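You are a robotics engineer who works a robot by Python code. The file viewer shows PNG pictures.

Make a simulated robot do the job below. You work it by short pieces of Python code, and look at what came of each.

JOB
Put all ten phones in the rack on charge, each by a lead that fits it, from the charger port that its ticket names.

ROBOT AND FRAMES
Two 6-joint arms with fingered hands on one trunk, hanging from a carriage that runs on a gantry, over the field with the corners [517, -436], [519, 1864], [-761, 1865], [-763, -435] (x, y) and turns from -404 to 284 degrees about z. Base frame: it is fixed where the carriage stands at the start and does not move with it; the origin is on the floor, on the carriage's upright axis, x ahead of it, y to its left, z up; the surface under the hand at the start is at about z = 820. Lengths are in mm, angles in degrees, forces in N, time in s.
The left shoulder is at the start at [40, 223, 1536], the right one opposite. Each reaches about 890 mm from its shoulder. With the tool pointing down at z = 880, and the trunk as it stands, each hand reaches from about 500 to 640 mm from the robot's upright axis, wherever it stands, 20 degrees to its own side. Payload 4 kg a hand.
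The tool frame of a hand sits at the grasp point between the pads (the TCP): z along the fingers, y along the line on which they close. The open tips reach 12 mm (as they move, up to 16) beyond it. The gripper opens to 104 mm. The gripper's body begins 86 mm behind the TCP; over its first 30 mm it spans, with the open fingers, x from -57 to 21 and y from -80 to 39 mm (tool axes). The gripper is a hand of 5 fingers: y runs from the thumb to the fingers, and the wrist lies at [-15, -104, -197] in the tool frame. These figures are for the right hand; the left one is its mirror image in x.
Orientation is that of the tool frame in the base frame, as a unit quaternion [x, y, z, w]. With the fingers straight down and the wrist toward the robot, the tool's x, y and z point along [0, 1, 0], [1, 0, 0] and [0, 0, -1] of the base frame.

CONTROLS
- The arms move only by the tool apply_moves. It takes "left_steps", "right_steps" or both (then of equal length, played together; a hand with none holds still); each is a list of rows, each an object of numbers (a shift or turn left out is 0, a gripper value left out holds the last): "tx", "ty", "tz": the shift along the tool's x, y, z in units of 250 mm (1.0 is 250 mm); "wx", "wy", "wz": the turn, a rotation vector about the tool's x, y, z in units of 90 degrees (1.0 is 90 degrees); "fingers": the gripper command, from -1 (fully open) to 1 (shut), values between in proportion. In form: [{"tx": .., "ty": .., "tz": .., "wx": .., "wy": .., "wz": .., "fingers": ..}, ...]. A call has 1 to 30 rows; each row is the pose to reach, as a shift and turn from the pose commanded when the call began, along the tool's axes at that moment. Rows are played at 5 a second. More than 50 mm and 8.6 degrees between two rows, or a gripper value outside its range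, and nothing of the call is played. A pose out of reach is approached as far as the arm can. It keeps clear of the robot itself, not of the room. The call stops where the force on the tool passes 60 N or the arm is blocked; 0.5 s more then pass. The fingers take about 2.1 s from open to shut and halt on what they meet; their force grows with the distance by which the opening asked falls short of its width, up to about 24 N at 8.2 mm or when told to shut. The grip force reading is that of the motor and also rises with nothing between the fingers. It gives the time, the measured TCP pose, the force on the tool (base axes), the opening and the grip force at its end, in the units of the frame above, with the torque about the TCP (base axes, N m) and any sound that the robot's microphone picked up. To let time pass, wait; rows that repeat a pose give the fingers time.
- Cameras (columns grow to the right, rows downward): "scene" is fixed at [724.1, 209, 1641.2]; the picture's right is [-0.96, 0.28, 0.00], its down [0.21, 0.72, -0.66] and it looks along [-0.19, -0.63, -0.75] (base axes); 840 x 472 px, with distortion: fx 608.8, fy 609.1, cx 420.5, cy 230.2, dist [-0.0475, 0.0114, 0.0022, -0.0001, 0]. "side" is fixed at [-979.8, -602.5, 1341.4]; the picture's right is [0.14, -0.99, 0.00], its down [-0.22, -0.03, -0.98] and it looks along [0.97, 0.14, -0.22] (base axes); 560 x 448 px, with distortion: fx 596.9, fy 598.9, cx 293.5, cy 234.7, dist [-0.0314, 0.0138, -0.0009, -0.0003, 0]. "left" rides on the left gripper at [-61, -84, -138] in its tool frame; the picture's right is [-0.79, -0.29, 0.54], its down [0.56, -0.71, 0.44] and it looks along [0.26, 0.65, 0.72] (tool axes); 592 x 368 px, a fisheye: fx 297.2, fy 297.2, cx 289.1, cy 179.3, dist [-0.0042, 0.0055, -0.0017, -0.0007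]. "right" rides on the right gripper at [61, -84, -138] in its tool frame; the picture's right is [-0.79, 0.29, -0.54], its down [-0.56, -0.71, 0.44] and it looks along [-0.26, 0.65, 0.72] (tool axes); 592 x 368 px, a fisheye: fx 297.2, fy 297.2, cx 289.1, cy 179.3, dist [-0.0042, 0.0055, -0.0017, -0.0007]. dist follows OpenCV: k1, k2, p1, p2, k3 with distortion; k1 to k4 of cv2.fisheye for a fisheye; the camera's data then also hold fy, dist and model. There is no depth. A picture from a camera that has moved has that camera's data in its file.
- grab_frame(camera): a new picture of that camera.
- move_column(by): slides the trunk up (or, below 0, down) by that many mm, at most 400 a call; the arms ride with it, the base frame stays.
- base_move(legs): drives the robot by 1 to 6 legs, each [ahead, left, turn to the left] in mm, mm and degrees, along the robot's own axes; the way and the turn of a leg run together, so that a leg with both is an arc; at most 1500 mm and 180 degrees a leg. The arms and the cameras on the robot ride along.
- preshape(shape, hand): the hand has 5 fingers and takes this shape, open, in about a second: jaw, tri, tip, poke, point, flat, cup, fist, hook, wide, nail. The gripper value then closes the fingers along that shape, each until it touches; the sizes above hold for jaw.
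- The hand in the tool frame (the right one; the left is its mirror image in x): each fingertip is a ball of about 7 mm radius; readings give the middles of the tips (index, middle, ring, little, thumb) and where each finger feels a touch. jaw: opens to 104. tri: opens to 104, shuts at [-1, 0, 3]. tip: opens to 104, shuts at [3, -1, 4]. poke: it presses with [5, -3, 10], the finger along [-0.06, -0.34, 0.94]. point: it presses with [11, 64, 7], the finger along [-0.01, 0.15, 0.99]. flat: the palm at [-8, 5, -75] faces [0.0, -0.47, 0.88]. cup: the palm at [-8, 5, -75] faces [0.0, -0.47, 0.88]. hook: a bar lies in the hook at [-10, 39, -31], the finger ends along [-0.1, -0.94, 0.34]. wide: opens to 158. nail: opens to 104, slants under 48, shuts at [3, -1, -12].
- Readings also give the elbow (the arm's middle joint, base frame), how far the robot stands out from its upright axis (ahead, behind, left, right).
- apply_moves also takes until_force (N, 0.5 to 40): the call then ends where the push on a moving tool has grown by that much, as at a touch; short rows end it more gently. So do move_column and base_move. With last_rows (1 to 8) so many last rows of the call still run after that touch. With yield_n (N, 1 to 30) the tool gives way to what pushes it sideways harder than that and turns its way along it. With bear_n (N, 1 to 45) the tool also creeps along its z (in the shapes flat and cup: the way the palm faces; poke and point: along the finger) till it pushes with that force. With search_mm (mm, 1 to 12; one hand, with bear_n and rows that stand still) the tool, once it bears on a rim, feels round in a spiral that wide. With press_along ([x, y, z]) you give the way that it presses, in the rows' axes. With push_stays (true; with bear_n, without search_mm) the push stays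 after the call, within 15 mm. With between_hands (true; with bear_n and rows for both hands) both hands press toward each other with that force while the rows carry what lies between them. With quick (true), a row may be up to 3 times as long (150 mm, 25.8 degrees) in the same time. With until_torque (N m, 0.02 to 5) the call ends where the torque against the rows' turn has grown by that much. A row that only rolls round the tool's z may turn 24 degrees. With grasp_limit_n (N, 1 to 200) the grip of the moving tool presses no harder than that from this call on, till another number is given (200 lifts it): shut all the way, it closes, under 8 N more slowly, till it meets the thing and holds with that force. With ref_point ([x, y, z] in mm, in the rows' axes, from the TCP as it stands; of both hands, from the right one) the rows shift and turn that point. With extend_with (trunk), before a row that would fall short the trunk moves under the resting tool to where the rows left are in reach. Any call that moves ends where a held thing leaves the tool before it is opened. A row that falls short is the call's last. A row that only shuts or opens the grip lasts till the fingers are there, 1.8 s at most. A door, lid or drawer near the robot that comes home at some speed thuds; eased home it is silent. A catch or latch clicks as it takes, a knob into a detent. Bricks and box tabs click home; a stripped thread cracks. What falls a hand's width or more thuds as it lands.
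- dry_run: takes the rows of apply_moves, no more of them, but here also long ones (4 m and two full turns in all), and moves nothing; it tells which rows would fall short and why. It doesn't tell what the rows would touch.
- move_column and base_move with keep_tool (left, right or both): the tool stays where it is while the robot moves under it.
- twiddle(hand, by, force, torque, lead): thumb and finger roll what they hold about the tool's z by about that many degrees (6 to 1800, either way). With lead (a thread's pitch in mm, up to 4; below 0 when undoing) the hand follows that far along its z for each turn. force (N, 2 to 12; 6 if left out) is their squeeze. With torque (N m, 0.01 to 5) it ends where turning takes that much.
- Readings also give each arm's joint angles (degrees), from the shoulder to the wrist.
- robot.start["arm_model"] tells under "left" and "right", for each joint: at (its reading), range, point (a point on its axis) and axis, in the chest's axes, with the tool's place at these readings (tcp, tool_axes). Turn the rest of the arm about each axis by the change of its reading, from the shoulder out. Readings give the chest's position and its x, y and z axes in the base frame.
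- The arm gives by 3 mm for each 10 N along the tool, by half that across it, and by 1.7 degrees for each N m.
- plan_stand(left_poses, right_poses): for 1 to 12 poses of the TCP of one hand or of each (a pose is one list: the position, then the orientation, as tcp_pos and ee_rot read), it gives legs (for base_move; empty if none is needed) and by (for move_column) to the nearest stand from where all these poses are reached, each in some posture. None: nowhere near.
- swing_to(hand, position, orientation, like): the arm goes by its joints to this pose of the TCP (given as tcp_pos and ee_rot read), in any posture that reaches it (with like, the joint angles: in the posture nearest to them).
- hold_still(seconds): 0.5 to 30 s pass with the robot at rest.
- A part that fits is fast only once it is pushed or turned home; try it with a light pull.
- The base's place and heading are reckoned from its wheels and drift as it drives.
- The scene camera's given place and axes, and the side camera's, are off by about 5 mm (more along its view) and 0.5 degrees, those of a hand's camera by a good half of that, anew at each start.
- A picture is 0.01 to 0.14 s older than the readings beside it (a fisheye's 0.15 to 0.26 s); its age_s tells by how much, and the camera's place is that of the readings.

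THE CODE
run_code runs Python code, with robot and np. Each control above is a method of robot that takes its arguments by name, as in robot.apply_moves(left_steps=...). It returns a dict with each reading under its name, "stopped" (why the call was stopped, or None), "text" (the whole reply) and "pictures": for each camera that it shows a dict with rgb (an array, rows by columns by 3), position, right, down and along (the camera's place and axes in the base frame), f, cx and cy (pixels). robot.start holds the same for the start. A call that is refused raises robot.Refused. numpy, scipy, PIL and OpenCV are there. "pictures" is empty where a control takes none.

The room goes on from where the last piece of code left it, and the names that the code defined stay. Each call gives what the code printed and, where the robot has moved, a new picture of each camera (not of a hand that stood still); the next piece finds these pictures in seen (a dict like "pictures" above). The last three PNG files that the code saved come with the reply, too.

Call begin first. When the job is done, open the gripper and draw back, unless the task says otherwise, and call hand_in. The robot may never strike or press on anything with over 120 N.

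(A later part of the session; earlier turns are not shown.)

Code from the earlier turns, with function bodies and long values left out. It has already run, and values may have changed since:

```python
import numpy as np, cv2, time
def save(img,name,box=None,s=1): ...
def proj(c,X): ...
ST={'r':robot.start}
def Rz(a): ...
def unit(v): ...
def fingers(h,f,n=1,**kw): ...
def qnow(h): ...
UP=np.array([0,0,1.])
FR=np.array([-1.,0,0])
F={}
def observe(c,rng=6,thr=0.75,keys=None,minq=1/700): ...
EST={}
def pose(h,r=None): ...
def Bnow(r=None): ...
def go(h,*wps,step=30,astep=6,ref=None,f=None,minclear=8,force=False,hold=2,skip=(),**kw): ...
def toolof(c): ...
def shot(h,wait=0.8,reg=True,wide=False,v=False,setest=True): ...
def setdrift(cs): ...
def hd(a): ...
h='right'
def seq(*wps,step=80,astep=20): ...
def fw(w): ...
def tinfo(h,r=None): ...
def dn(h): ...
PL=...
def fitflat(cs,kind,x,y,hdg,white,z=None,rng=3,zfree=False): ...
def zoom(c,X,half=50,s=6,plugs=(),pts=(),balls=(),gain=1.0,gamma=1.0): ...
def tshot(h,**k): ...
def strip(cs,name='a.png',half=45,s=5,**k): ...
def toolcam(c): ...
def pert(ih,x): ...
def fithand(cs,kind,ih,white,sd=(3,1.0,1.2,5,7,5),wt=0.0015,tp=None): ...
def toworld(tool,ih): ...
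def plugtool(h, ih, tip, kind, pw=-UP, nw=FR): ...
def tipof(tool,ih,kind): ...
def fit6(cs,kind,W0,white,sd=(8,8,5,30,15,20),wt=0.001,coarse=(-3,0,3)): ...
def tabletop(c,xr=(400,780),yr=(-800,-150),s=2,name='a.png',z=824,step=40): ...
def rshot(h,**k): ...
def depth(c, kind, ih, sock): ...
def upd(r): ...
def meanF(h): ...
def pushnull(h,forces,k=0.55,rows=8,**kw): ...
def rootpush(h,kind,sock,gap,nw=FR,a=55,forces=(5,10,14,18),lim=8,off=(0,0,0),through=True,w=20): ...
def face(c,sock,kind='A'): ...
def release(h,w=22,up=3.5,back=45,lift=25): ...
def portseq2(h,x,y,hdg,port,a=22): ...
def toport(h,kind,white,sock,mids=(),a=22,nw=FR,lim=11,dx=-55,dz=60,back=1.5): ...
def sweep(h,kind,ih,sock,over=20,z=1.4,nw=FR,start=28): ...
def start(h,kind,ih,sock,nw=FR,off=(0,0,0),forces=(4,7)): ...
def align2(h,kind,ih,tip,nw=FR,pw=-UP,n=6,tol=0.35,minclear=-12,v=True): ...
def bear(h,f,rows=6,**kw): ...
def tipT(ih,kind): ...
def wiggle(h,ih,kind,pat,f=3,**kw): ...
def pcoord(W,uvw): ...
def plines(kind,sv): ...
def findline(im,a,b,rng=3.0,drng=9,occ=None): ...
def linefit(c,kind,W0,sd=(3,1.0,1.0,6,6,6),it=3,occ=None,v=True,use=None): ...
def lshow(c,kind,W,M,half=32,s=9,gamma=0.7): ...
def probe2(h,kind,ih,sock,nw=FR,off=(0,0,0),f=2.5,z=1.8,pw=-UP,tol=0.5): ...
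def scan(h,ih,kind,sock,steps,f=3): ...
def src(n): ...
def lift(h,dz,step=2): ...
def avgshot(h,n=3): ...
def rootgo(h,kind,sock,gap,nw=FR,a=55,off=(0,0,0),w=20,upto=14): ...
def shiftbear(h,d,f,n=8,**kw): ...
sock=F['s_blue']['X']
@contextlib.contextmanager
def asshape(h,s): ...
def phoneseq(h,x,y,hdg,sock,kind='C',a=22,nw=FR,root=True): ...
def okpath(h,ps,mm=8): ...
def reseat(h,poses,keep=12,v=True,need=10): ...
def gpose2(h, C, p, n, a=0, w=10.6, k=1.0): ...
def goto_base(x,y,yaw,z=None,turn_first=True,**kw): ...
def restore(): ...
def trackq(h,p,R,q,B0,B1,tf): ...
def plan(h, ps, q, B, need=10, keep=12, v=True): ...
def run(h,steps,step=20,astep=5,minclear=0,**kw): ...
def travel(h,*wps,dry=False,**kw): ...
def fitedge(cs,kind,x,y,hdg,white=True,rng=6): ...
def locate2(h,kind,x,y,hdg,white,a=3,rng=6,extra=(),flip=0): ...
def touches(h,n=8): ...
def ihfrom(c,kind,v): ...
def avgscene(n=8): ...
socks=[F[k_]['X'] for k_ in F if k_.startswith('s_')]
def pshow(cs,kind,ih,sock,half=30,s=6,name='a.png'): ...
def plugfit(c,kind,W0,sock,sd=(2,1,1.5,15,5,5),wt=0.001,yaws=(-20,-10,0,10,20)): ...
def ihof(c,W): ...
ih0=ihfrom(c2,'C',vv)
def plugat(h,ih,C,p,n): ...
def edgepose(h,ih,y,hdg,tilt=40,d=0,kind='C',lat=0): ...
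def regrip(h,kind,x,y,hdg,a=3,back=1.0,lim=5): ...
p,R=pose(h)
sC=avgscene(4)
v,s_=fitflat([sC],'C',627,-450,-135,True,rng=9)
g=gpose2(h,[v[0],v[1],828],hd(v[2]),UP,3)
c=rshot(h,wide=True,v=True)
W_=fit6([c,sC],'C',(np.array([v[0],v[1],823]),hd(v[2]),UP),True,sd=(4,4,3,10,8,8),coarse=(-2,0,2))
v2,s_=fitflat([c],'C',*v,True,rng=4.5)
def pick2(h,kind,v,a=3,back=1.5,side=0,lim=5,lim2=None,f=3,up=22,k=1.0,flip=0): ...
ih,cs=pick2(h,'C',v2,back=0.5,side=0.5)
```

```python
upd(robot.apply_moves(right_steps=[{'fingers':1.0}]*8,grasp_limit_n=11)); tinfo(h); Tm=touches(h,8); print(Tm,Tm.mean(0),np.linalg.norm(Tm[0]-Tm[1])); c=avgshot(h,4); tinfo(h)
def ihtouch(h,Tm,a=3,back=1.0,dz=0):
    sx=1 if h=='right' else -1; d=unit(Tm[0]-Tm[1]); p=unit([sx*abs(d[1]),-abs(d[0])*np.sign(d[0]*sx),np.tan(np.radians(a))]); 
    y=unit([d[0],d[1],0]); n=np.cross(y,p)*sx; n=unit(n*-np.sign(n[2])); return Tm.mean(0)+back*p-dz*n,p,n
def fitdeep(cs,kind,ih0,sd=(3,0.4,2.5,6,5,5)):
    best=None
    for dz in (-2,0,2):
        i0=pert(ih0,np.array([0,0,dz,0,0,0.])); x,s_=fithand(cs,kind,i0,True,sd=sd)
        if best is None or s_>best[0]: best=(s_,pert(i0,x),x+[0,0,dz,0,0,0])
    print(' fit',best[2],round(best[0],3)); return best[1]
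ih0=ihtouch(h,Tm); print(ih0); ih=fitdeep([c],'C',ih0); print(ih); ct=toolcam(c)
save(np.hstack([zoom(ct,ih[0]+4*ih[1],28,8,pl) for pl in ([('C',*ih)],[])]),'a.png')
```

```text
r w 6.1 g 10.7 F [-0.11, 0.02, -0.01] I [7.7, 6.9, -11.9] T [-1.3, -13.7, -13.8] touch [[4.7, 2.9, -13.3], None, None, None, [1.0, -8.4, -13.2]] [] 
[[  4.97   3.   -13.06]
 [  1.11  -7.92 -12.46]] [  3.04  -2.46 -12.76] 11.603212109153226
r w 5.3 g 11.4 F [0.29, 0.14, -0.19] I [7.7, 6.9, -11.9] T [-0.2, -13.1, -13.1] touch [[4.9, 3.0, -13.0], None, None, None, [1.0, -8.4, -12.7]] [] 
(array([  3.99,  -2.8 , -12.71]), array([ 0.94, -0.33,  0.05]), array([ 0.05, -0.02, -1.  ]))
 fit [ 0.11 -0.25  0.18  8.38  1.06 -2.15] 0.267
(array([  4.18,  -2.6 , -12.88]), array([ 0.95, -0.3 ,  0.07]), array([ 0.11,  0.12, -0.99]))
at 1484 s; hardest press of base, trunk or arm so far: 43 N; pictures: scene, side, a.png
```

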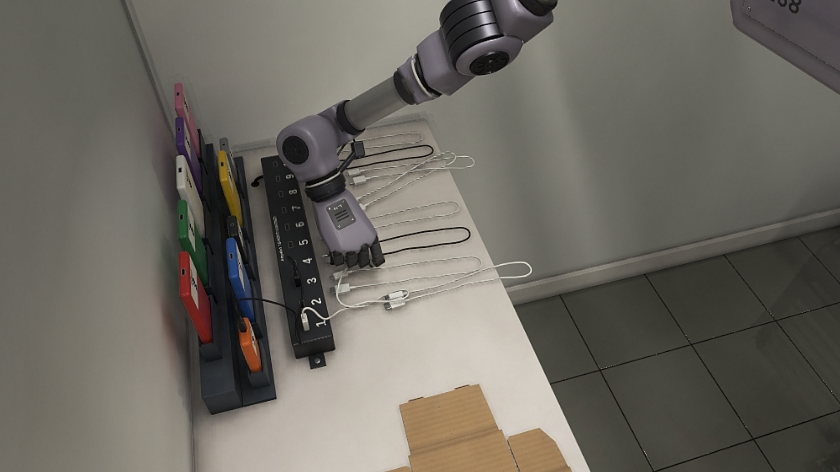

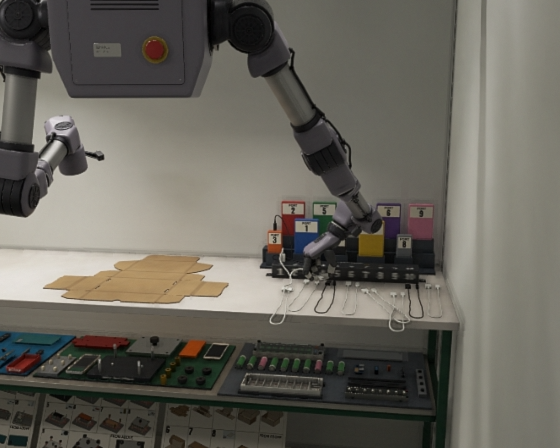

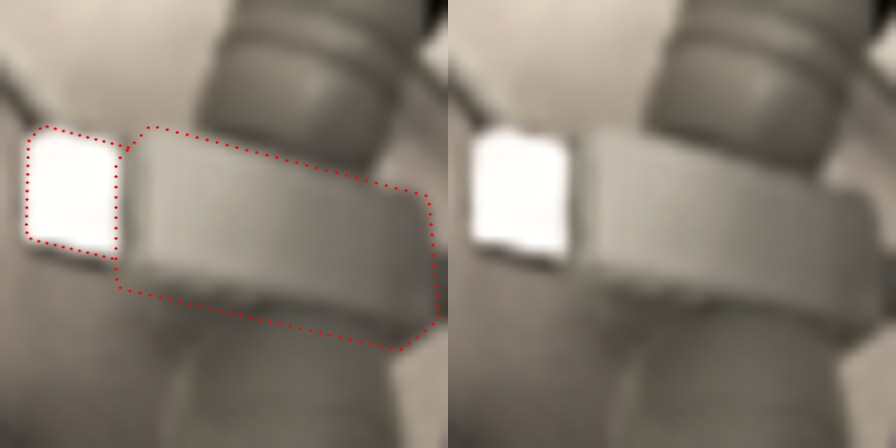

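```python
ih=pert(ih,np.array([0,0.6,1.0,-3,0,0.]))
def sockposes(h,ih,sock,kind,nw=FR):
    return [plugtool(h,ih,sock+[0,0,z_],kind,nw=Rz(y_)@nw) for z_,y_ in ((10,0),(-7,0),(0,12),(0,0),(0,-10))]
p,R=pose(h); i1=plugtool(h,ih,sock+[-60,10,-20],'C')
st_,q_,B_=plan(h,seq((p,R),(p+[0,0,60],R),i1,step=60,astep=15)+sockposes(h,ih,sock,'C'),qnow(h),Bnow(),keep=18,need=18)
st_[-1]=(st_[-1][0],st_[-1][1],st_[-1][2][:-5]); run(h,st_)
c1=avgshot(h); tinfo(h)
if c1['n']<5: c1=rshot(h,wide=True)
setdrift([c1]); go(h,plugtool(h,ih,sock+[-40,15,20],'C'),step=15); c2=avgshot(h); Tm=touches(h,6); print(Tm)
ih=fitdeep([c1,c2],'C',ih,sd=(2,0.5,1.5,6,4,4)); W_=toworld(toolof(c2),ih); sC=avgscene()
save(np.hstack([zoom(toolcam(c_),ih[0]+4*ih[1],28,7,pl) for c_,pl in ((c1,[('C',*ih)]),(c2,[('C',*ih)]),(c2,[]))]),'a.png')
save(np.hstack([zoom(sC,W_[0],22,11,[('C',*W_)],socks,gamma=0.7),zoom(sC,W_[0],22,11,gamma=0.7)]),'b.png')
```

```text
stand [ 200. -170. 1490.   20.] poses 13 score 33 [ -4  17  60 -10  43 -48]
r w 6.0 g 10.7 F [0.16, -0.01, -0.02] I [7.7, 6.9, -11.9] T [-0.2, -13.1, -13.1] touch [[5.1, 2.7, -12.5], None, None, None, [2.2, -8.9, -12.9]] [] 
drift yaw 0.03 at work [-0.64  0.23  0.  ]
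[[  5.25   3.2  -12.95]
 [  1.68  -7.8  -12.97]]
 fit [ 0.46  0.06 -0.14 -2.28 -0.43 -0.07] 0.209
at 1499 s; hardest press of base, trunk or arm so far: 43 N; pictures: scene, right, left, side, a.png, b.png
```

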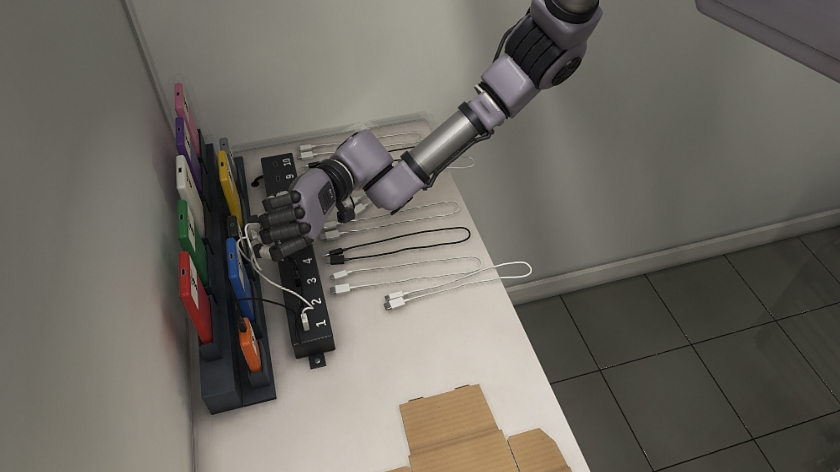

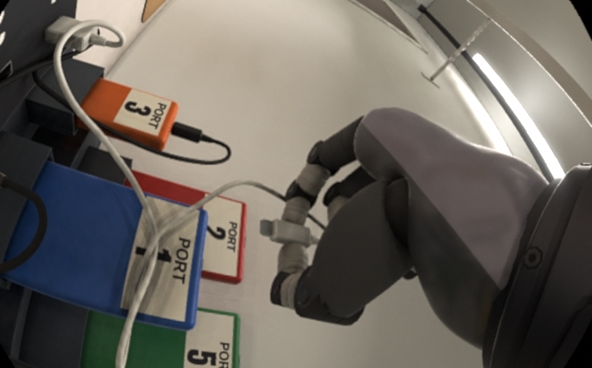

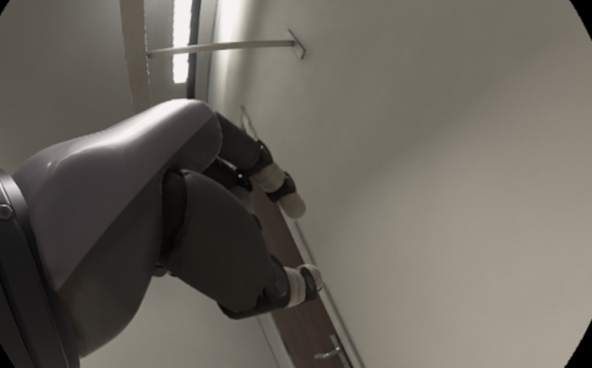

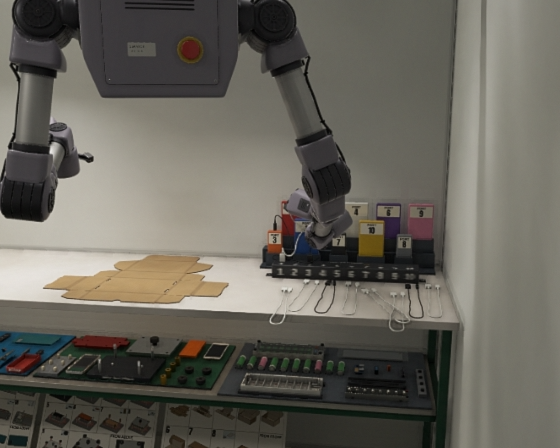

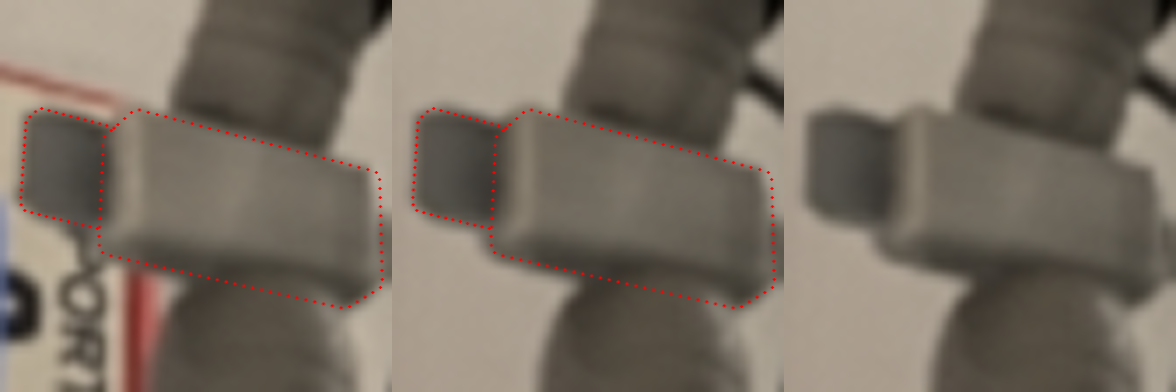

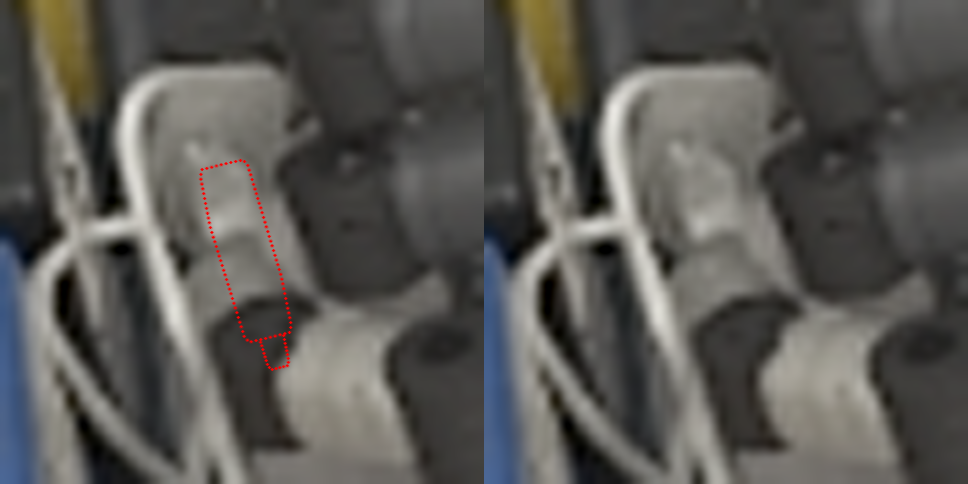

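```python
go(h,plugtool(h,ih,sock+[-15,15,12],'C'),plugtool(h,ih,sock+[0,0,7],'C'),step=6,minclear=-3); c=rshot(h)
ca,cb,e=probe2(h,'C',ih,sock,z=2,tol=0.35,f=2.5); W_=plugfit(cb,'C',toworld(toolof(cb),ih),sock,sd=(1.5,0.7,0.7,5,3,3),yaws=(-5,0,5))
pshow([ca,cb],'C',ih,sock,s=8)
```

```text
align [[0.4, 0.1, 0.6], [-0.2, -0.1, -0.1]] n 12
 probe [0 0 0] -> [ 1.09 -0.6  -0.76] n 10
r w 5.9 g 10.7 F [0.53, 0.4, 2.49] I [7.7, 6.9, -11.9] T [-0.2, -13.1, -13.1] touch [[5.3, 3.0, -13.6], None, None, None, [1.0, -7.5, -13.1]] [] 
  plug tip [ 0.05 -0.38 -0.84] axis [-0.01  0.01 -1.  ] yaw -1.5 x [ 0.07  0.03  0.58  1.72 -1.48 -0.77] score 0.139
at 1507 s; hardest press of base, trunk or arm so far: 43 N; pictures: scene, right, side, a.png
```

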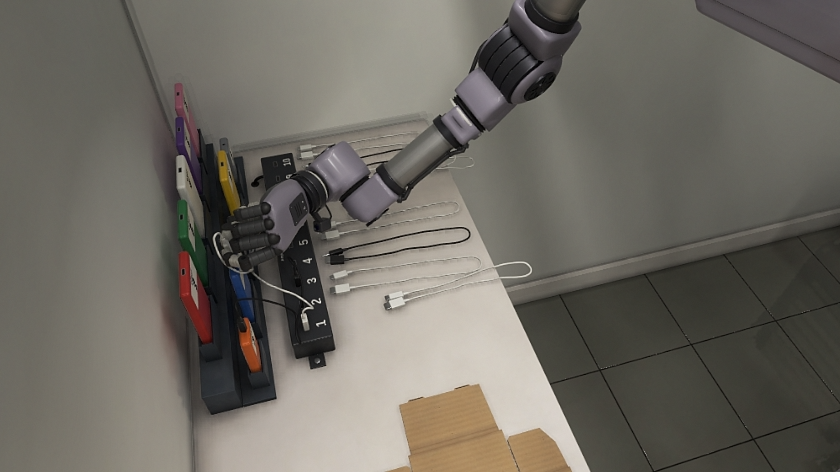

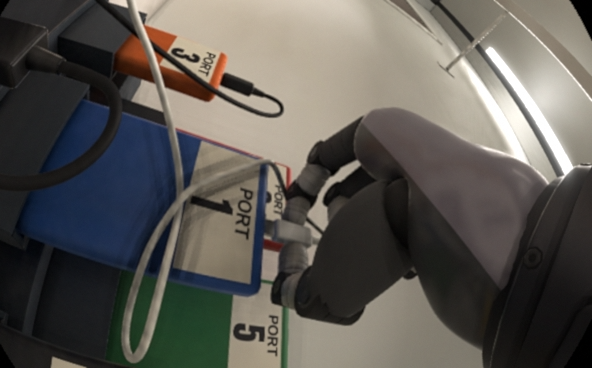

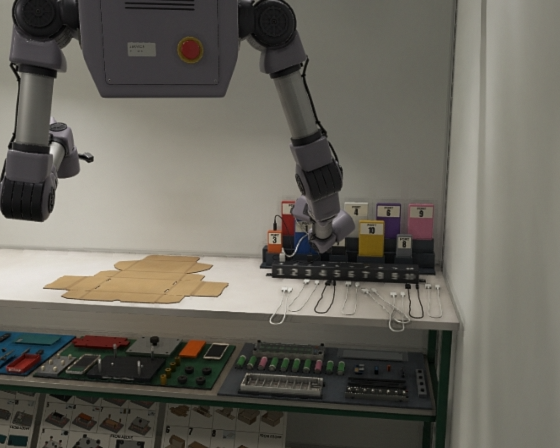

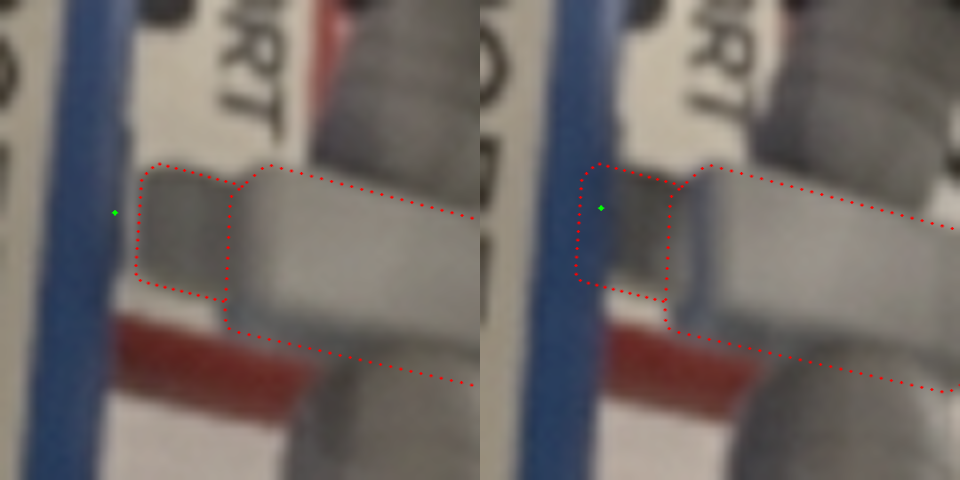

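```python
def land(h,kind,ih,sock,nw=FR,off=(0,0,0),pw=-UP,zs=(1.6,0.4,-0.7,-1.7),fmax=2.6,tol=0.4):
    off=np.array(off,float); c=align2(h,kind,ih,sock+off+[0,0,zs[0]],nw,pw,tol=tol,n=4,v=False); F0=meanF(h); log=[]
    for z in zs[1:]:
        go(h,plugtool(h,ih,sock+off+[0,0,z],kind,pw,nw),step=1.0,minclear=-14); c=rshot(h); e=tipof(toolof(c),ih,kind)-sock; Fm=meanF(h)-F0
        log.append((np.round(e,1).tolist(),np.round(Fm,1).tolist()))
        if Fm[2]>fmax: break
    print(' land',off,log); return c,e,Fm
lift(h,3); c,e,Fm=land(h,'C',ih,sock); tinfo(h); pshow([c],'C',ih,sock,s=8)
```

```text
land [0. 0. 0.] [([-0.3, -0.2, 0.5], [0.5, 0.2, 1.6]), ([-0.6, -0.1, -0.6], [0.0, 0.1, 2.8])]
r w 5.8 g 10.6 F [0.25, -0.04, 2.58] I [7.7, 6.9, -11.9] T [-0.2, -13.1, -13.1] touch [[4.5, 3.2, -11.8], None, None, None, [0.7, -8.4, -12.8]] []
at 1518 s; hardest press of base, trunk or arm so far: 43 N; pictures: scene, side, a.png
```

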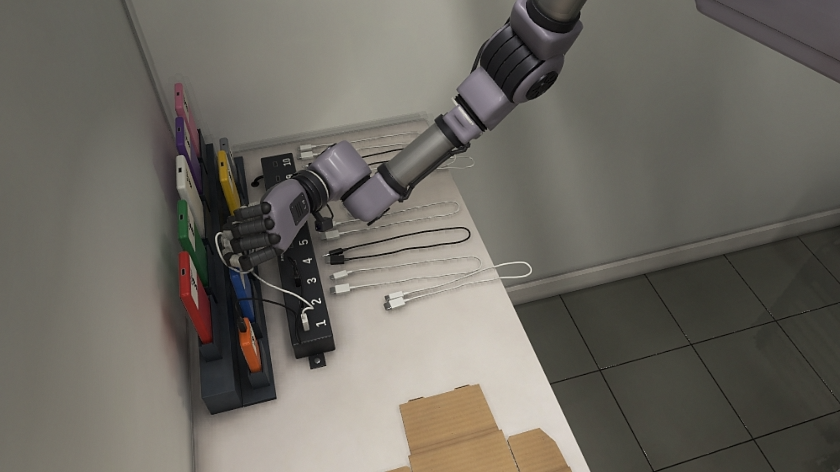

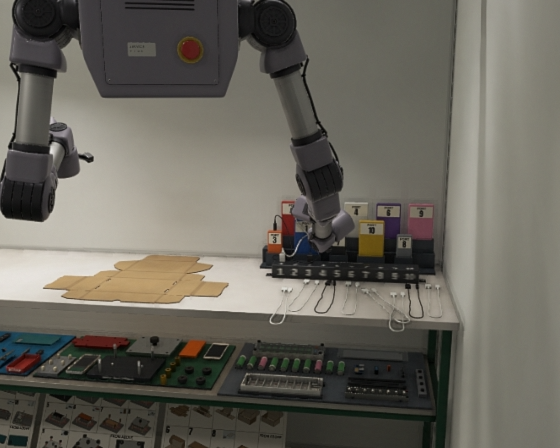

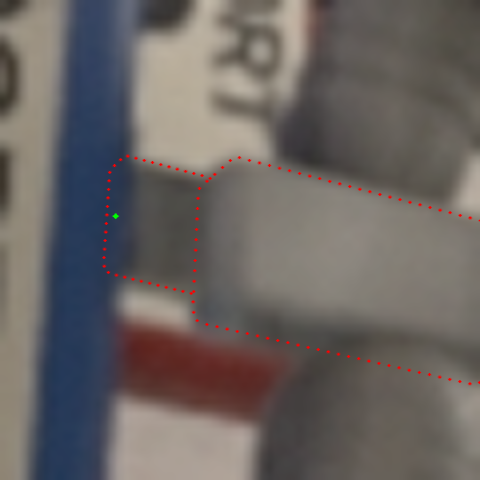

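```python
def seek(h,kind,ih,sock,nw=FR,pw=-UP,pat=((1.2,0),(-1.2,0),(2.4,0),(-2.4,0),(0,0.9),(0,-0.9),(1.5,0.9),(-1.5,0.9),(1.5,-0.9),(-1.5,-0.9)),thr=-1.2,rim=None):
    c=rshot(h); r_=sock-c['position']; r_[2]=0; r_=unit(r_); l_=np.cross(UP,r_); best=[]
    for a_,b_ in pat:
        lift(h,3); c,e,Fm=land(h,kind,ih,sock,nw,r_*a_+l_*b_,pw,zs=(2.4,1.0,-0.3,-1.4,-2.4),fmax=2.3); d=e[2]+(Fm[2]-2.5)/1.5; best.append(d); print('   ',(a_,b_),'depth at 2.5 N',round(d,1))
        if d<(thr if rim is None else rim-0.9): return c,e,True
    return c,e,False
c,e,ok=seek(h,'C',ih,sock,thr=-1.4); tinfo(h); pshow([c],'C',ih,sock,s=8)
```

```text
land [1.06 0.57 0.  ] [([1.7, 0.3, 1.1], [-0.3, 0.3, 0.2]), ([1.3, 1.3, 0.1], [0.0, -0.5, 1.4]), ([2.0, 0.2, -1.6], [0.2, -0.1, 3.2])]
    (1.2, 0) depth at 2.5 N -1.2
 land [-1.06 -0.57  0.  ] [([-1.6, -1.0, 0.2], [0.4, -0.1, 0.9]), ([-0.8, -0.4, -0.0], [0.6, 0.0, 1.6]), ([-0.3, -0.8, -0.6], [0.6, 0.1, 2.6])]
    (-1.2, 0) depth at 2.5 N -0.6
 land [2.12 1.13 0.  ] [([2.8, 1.6, 1.4], [-0.3, 0.1, 0.3]), ([2.0, -0.2, -0.2], [0.2, 0.9, 1.5]), ([2.6, 0.9, -0.7], [0.0, 0.0, 2.3]), ([2.3, 0.6, -1.5], [0.2, -0.3, 2.6])]
    (2.4, 0) depth at 2.5 N -1.4
r w 5.8 g 10.9 F [0.33, -0.46, 2.6] I [7.7, 6.9, -11.9] T [-0.2, -13.1, -13.1] touch [[4.8, 2.3, -12.7], None, None, None, [1.4, -8.1, -13.0]] []
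at 1553 s; hardest press of base, trunk or arm so far: 43 N; pictures: scene, side, a.png
```

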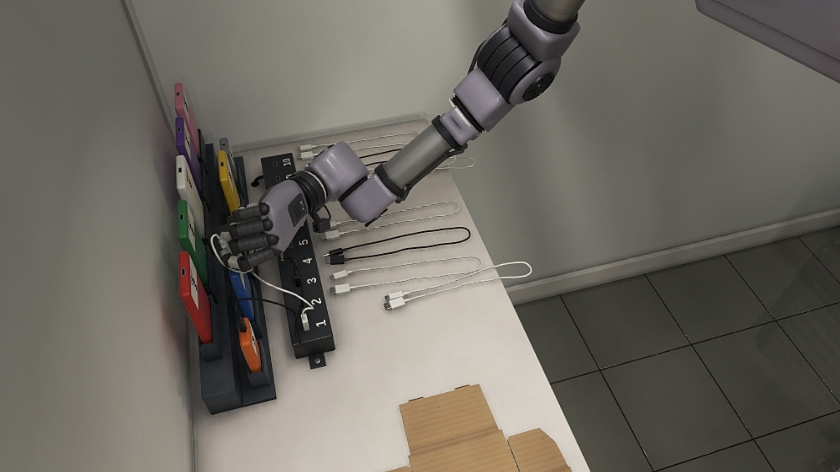

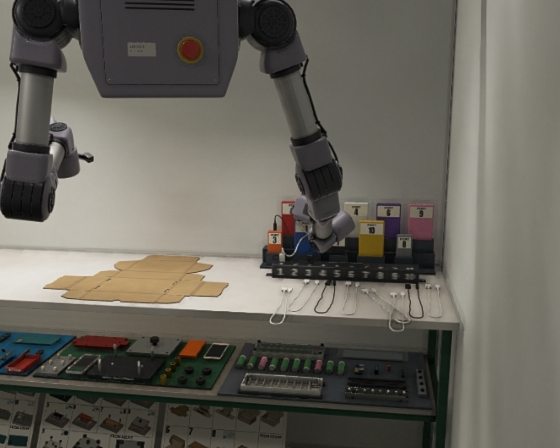

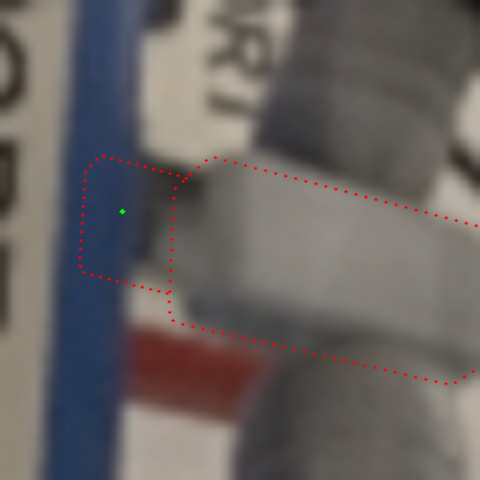

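```python
lift(h,5)
def rel(h,d,n=3,**kw):
    R=pose(h)[1]; t=R.T@np.array(d,float)/250
    rows=[dict(tx=float(t[0]*s),ty=float(t[1]*s),tz=float(t[2]*s)) for s in list(np.linspace(0,1,n+1)[1:])+[1,1]]
    r=upd(robot.apply_moves(**{h+'_steps':rows},**kw)); EST[h]=None; return r
def tp(wait=0.8): c=rshot(h,wait=wait); return np.round(tipof(toolof(c),ih,'C')-sock,2).tolist()
print('still',[tp(0.5) for i in range(5)])
o_=[]
for i in range(5): rel(h,(0,0,0)); o_.append(tp())
print('null',o_)
o_=[]
for i in range(8): rel(h,(0,0,3 if i%2==0 else -3)); o_.append(tp())
print('up',o_[::2],'down',o_[1::2])
o_=[]
for i in range(8): rel(h,(0.5 if i<4 else -0.5,0,0)); o_.append(tp())
print('x steps',o_)
```

```text
still [[0.83, 1.0, 1.69], [0.84, 1.09, 1.72], [0.81, 1.05, 1.68], [0.82, 1.03, 1.68], [0.81, 1.03, 1.67]]
null [[0.84, 1.04, 1.68], [0.8, 1.03, 1.66], [0.84, 1.04, 1.68], [0.81, 1.04, 1.67], [0.81, 1.03, 1.66]]
up [[0.51, 1.37, 4.3], [0.51, 1.69, 5.0], [1.44, 1.69, 4.15], [1.38, 1.7, 4.76]] down [[0.86, 2.45, 1.36], [1.17, 0.43, 2.7], [0.23, 1.95, 1.96], [1.19, 1.55, 1.96]]
x steps [[1.57, 2.56, 1.96], [2.08, 1.92, 1.35], [2.14, 1.94, 1.37], [2.02, 1.75, 1.28], [2.89, 2.57, 1.24], [2.25, 2.56, 1.03], [0.97, 1.86, 1.01], [0.97, 1.85, 1.0]]
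at 1597 s; hardest press of base, trunk or arm so far: 43 N; pictures: scene, side
```

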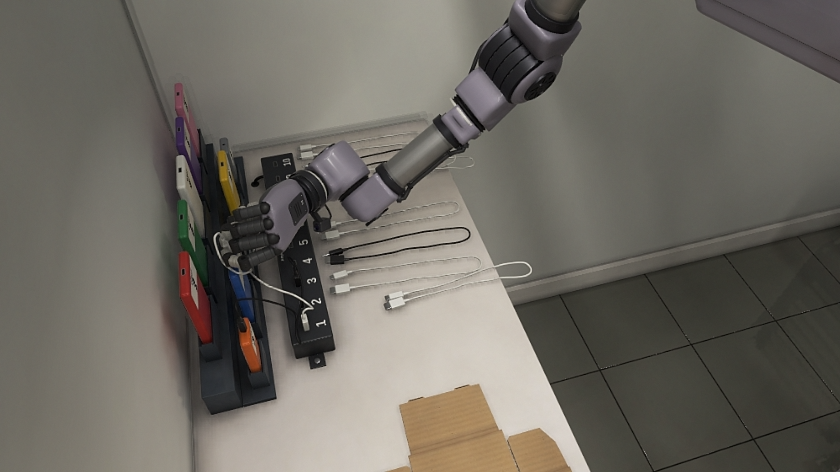

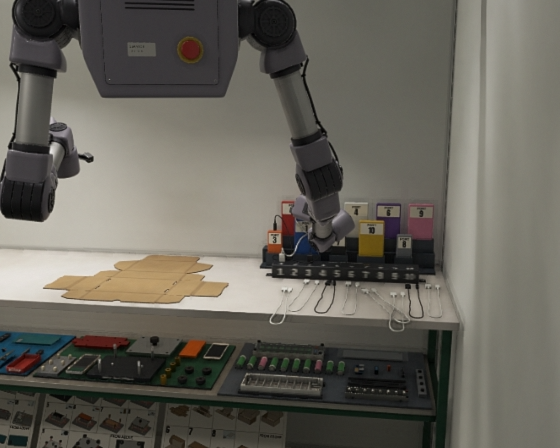

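```python
rng_=np.random.default_rng(1)
def col(h,by,**kw):
    r=upd(robot.move_column(by=float(by),**kw)); EST[h]=None; return r
def align3(h,kind,ih,tip,nw=FR,pw=-UP,tol=0.3,n=14):
    # the joints move in steps: retry about the mean until one landing is good
    c=rshot(h); go(h,plugtool(h,ih,tip,kind,pw,nw),step=4,minclear=-14); es=[]; bias=[]; cmd=np.zeros(3)
    for i in range(n):
        c=rshot(h,wait=0.7); e=tipof(toolof(c),ih,kind)-tip; es.append(round(float(np.linalg.norm(e[:2])),1))
        if np.linalg.norm(e[:2])<tol*(1+i/14): break
        bias.append(e-cmd); new=-np.mean(bias[-4:],0)+np.array([0,0,rng_.uniform(-0.3,0.9)]); rel(h,new-cmd,n=1); cmd=new
    return c,e,es
def land2(h,kind,ih,sock,nw=FR,off=(0,0,0),pw=-UP,z0=2.8,fmax=2.3,zmin=-3.2,tol=0.3):
    c,e,es=align3(h,kind,ih,sock+np.array(off,float)+[0,0,z0],nw,pw,tol); F0=meanF(h); z=e[2]+z0; log=[]; tot=0
    for i in range(7):
        by=-(z+0.2) if i==0 else -0.9; col(h,by); tot+=by; c=rshot(h,wait=0.7); e=tipof(toolof(c),ih,kind)-sock; Fm=meanF(h)-F0; z=e[2]; log.append((np.round(e,1).tolist(),np.round(Fm,1).tolist()))
        if Fm[2]>fmax or z<zmin: break
    d=z+(Fm[2]-2.5)/1.4; print(' land',np.round(off,1)[:2],len(es),log,'d',round(d,1)); return c,e,d,tot
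c,e,d,tot=land2(h,'C',ih,sock,off=(1.5,0.8,0)); tinfo(h); pshow([c],'C',ih,sock,s=8)
```

```text
land [1.5 0.8] 6 [([1.9, 0.8, 0.3], [0.1, 0.2, 1.0]), ([2.3, 0.6, -0.6], [0.4, -0.1, 2.4])] d -0.7
r w 5.8 g 10.8 F [0.22, 0.01, 2.07] I [7.7, 6.9, -11.9] T [-0.2, -13.1, -13.1] touch [[5.1, 2.6, -11.6], None, None, None, [1.1, -7.7, -12.8]] []
at 1609 s; hardest press of base, trunk or arm so far: 43 N; pictures: scene, left, side, a.png
```

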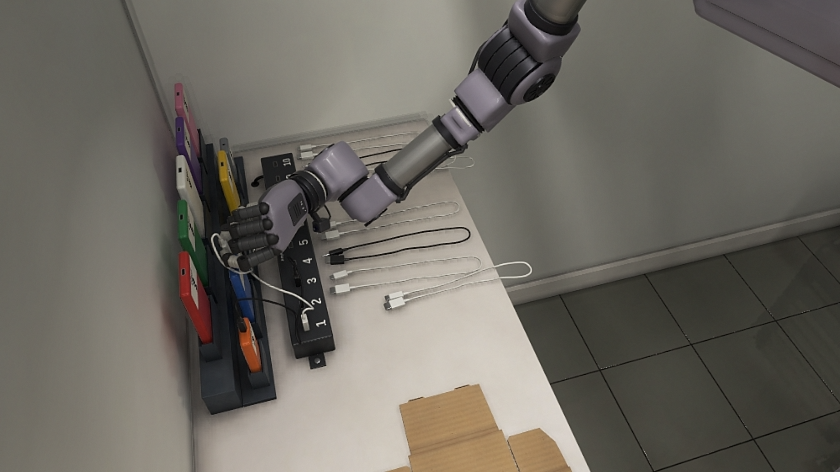

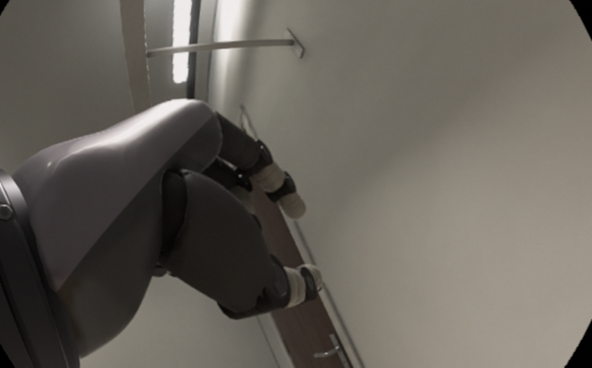

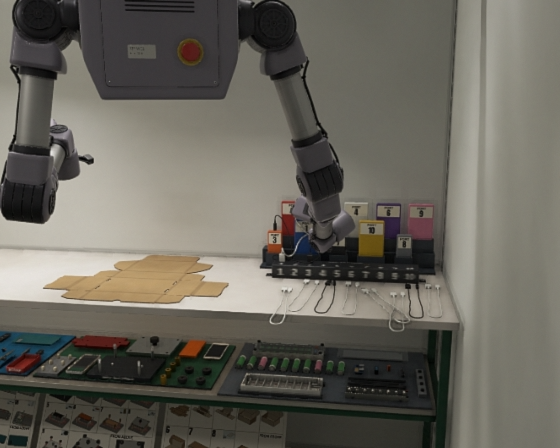

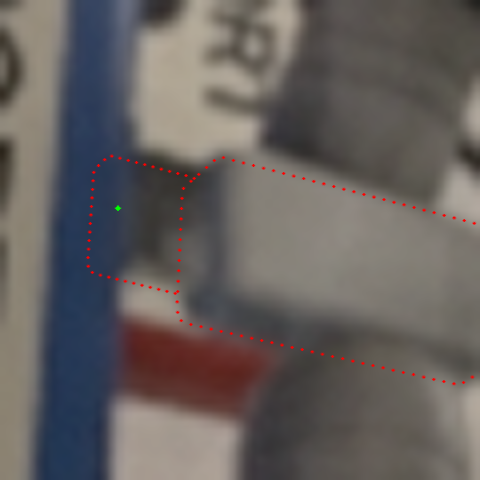

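```python
col(h,5); go(h,plugtool(h,ih,sock+[-22,8,14],'C'),step=6); c=avgshot(h,4); tinfo(h)
ih2=fitdeep([c],'C',ih,sd=(2,0.5,1.0,6,6,4)); print('tip change',toolof(c)[1]@(tipT(ih2,'C')-tipT(ih,'C')))
W_=toworld(toolof(c),ih2); sC=avgscene(10)
for k_,uv,sc in observe(c,5,0.6): print(k_,np.round(uv-proj(c,F[k_]['X']),2),round(sc,2),end=' | ')
save(np.hstack([zoom(toolcam(c),ih[0]+4*ih[1],28,8,pl) for pl in ([('C',*ih)],[('C',*ih2)])]),'a.png')
save(np.hstack([zoom(sC,W_[0]+[8,0,-8],30,9,[('C',*W_)],socks,gamma=0.7),zoom(sC,W_[0]+[8,0,-8],30,9,gamma=0.7)]),'b.png')
```

```text
r w 5.9 g 10.3 F [-0.05, -0.28, -0.07] I [7.7, 6.9, -11.9] T [-0.2, -13.1, -13.1] touch [[4.8, 2.6, -11.8], None, None, None, [2.6, -7.6, -12.8]] [] 
 fit [ 1.27  0.24  0.13 -0.59 -0.81 -0.78] 0.203
tip change [-0.39  0.01 -1.27]
t_orange [ 0.04 -0.02] 0.99 | t_blue [ 0.43 -0.12] 0.87 | t_green [ 0.03 -0.61] 0.61 | 1_orange [-0.29 -0.18] 0.97 | 2_orange [-1.45  2.67] 0.61 | 3_orange [0.11 0.2 ] 0.92 | u_orange [ 0.04 -0.02] 0.99 | v_orange [ 0. -0.] 0.99 | w_orange [-0.01  0.01] 0.99 | 1_blue [-0.19  0.33] 0.99 | 2_blue [-0.18  0.03] 0.97 | u_blue [ 0.18 -0.06] 0.93 | v_blue [ 0.21 -0.05] 0.97 | w_blue [0.41 0.13] 0.75 | 0_red [-0.29  0.65] 0.81 | 1_red [ 0.01 -0.07] 0.98 | 0_green [-0.48  0.3 ] 0.94 | u_green [-0.05  0.04] 0.98 | v_green [-0.06 -0.04] 0.98 | w_green [-0.03  0.04] 0.99 |
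at 1612 s; hardest press of base, trunk or arm so far: 43 N; pictures: scene, right, left, side, a.png, b.png
```

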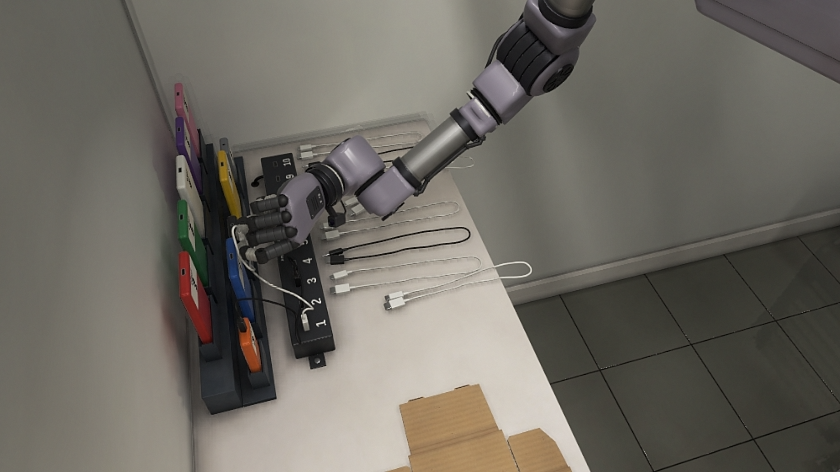

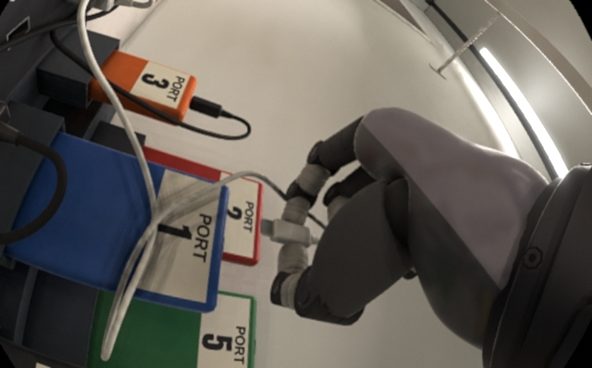

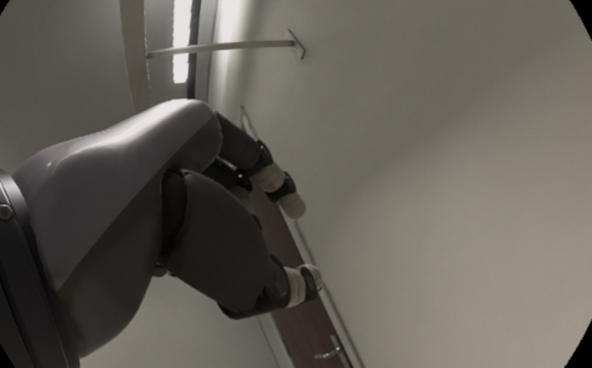

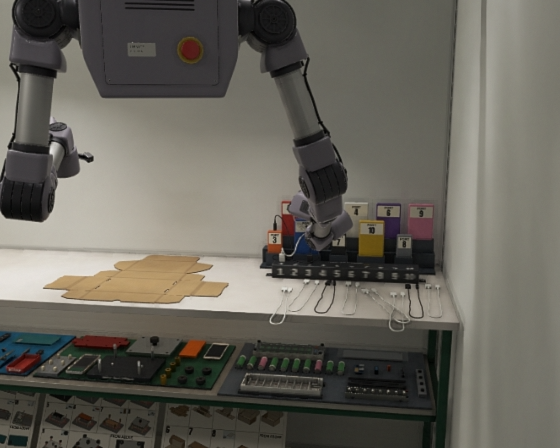

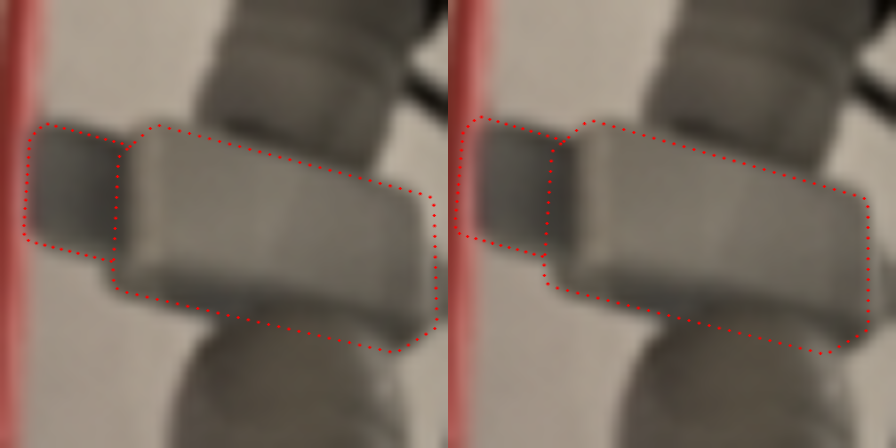

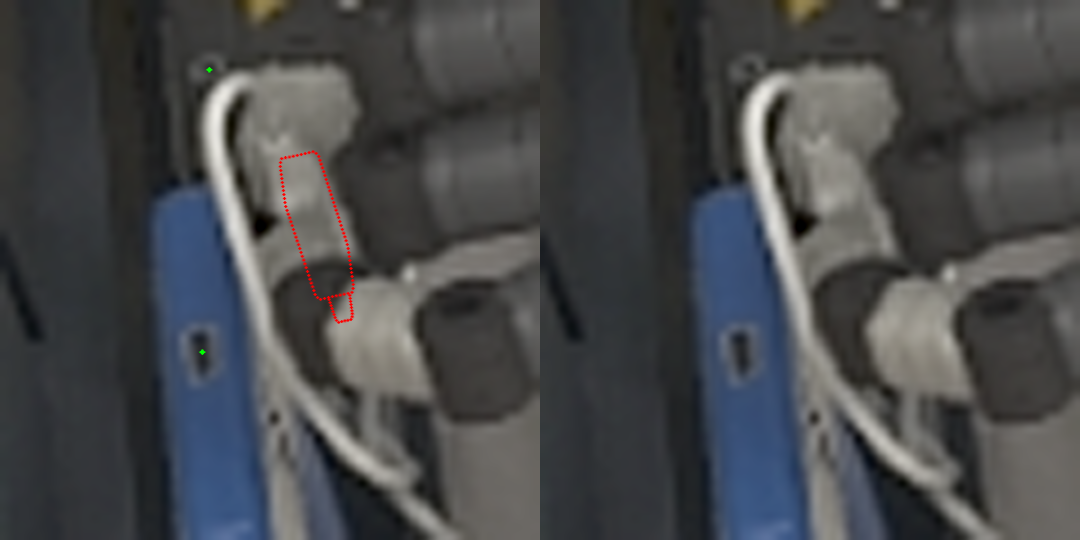

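```python
def seek(h,kind,ih,sock,pat,nw=FR,pw=-UP,rim=None,gain=0.7):
    c=rshot(h); r_=sock-c['position']; r_[2]=0; r_=unit(r_); l_=np.cross(UP,r_); ds=[] if rim is None else [rim]
    for a_,b_ in pat:
        c,e,d,tot=land2(h,kind,ih,sock,nw,r_*a_+l_*b_,pw)
        if (ds and d<max(ds)-gain) or d<-2.2: return c,e,True
        ds.append(d); col(h,-tot)
    return c,e,False
go(h,plugtool(h,ih,sock+[0,0,5],'C'),step=5,minclear=-5)
c,e,ok=seek(h,'C',ih,sock,((-1.2,0),(0.7,0),(-2.6,0)),rim=-0.6); print(ok); tinfo(h); pshow([c],'C',ih,sock,s=8)
```

```text
land [-1.1 -0.6] 7 [([-0.6, 0.0, 0.7], [0.2, 0.0, -0.2]), ([-0.4, -0.1, -0.1], [0.0, -0.4, 0.5]), ([0.1, -0.8, -0.9], [0.3, 0.2, 2.1]), ([-0.1, -0.7, -1.0], [0.2, -0.4, 2.7])] d -0.9
 land [0.6 0.3] 1 [([0.9, 0.2, 0.5], [0.5, -0.1, 0.6]), ([1.3, -0.0, -0.1], [0.4, 0.0, 1.6]), ([1.2, -0.0, -1.1], [0.3, -0.3, 2.4])] d -1.2
 land [-2.3 -1.2] 1 [([-1.8, -1.4, 0.1], [0.2, -0.1, 1.4]), ([-1.4, -1.6, -0.6], [0.4, -0.3, 2.1]), ([-1.3, -1.7, -1.1], [0.4, -0.3, 3.4])] d -0.5
False
r w 5.9 g 10.9 F [0.0, 0.9, 0.3] I [7.7, 6.9, -11.9] T [-0.2, -13.1, -13.1] touch [[5.1, 4.0, -11.8], None, None, None, [1.5, -7.8, -12.8]] []
at 1646 s; hardest press of base, trunk or arm so far: 43 N; pictures: scene, right, side, a.png
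```

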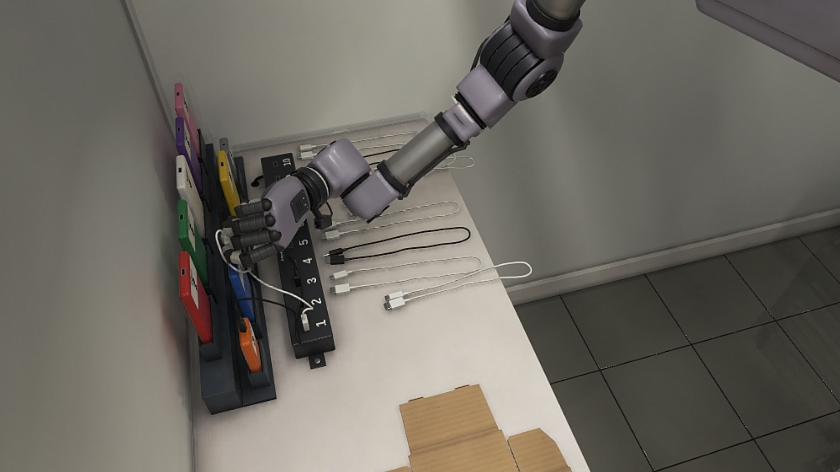

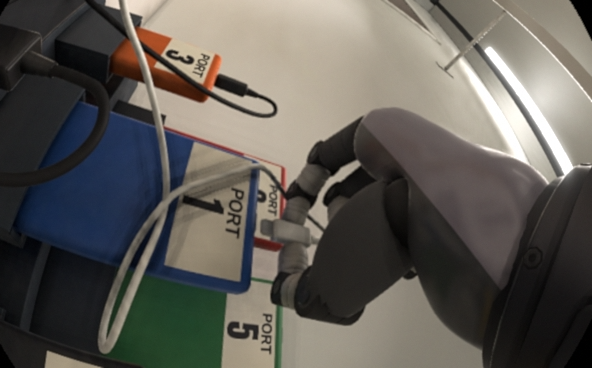

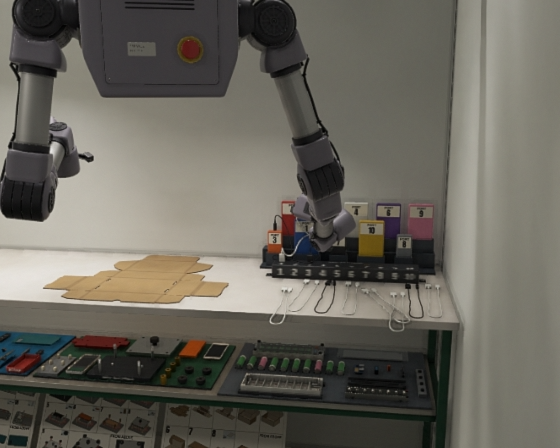

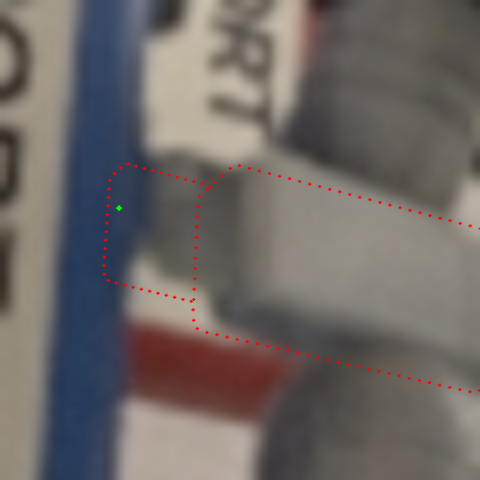

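```python
c,e,ok=seek(h,'C',ih,sock,((3.6,0),(5.0,0),(6.4,0)),rim=-0.8); print(ok); tinfo(h); pshow([c],'C',ih,sock,s=8)
```

```text
land [3.2 1.7] 11 [([3.0, 2.1, 0.1], [0.2, -0.2, 0.5]), ([3.3, 2.0, -0.5], [0.3, -0.5, 1.5]), ([3.6, 1.9, -1.1], [0.4, -0.1, 2.8])] d -0.9
 land [4.4 2.4] 5 [([5.1, 2.3, 0.1], [0.0, 0.2, 0.5]), ([5.6, 2.3, -0.4], [0.1, -0.3, 2.4])] d -0.5
 land [5.6 3. ] 1 [([5.7, 3.2, 0.1], [0.4, -0.1, 0.4]), ([6.0, 3.0, -0.4], [0.2, -0.2, 2.2]), ([6.2, 2.6, -1.0], [0.5, -0.2, 3.7])] d -0.2
False
r w 5.9 g 10.7 F [-0.2, -1.1, 0.0] I [7.7, 6.9, -11.9] T [-0.2, -13.1, -13.1] touch [[5.3, 2.9, -12.1], None, None, None, [1.5, -8.1, -13.1]] []
at 1686 s; hardest press of base, trunk or arm so far: 43 N; pictures: scene, right, side, a.png
```

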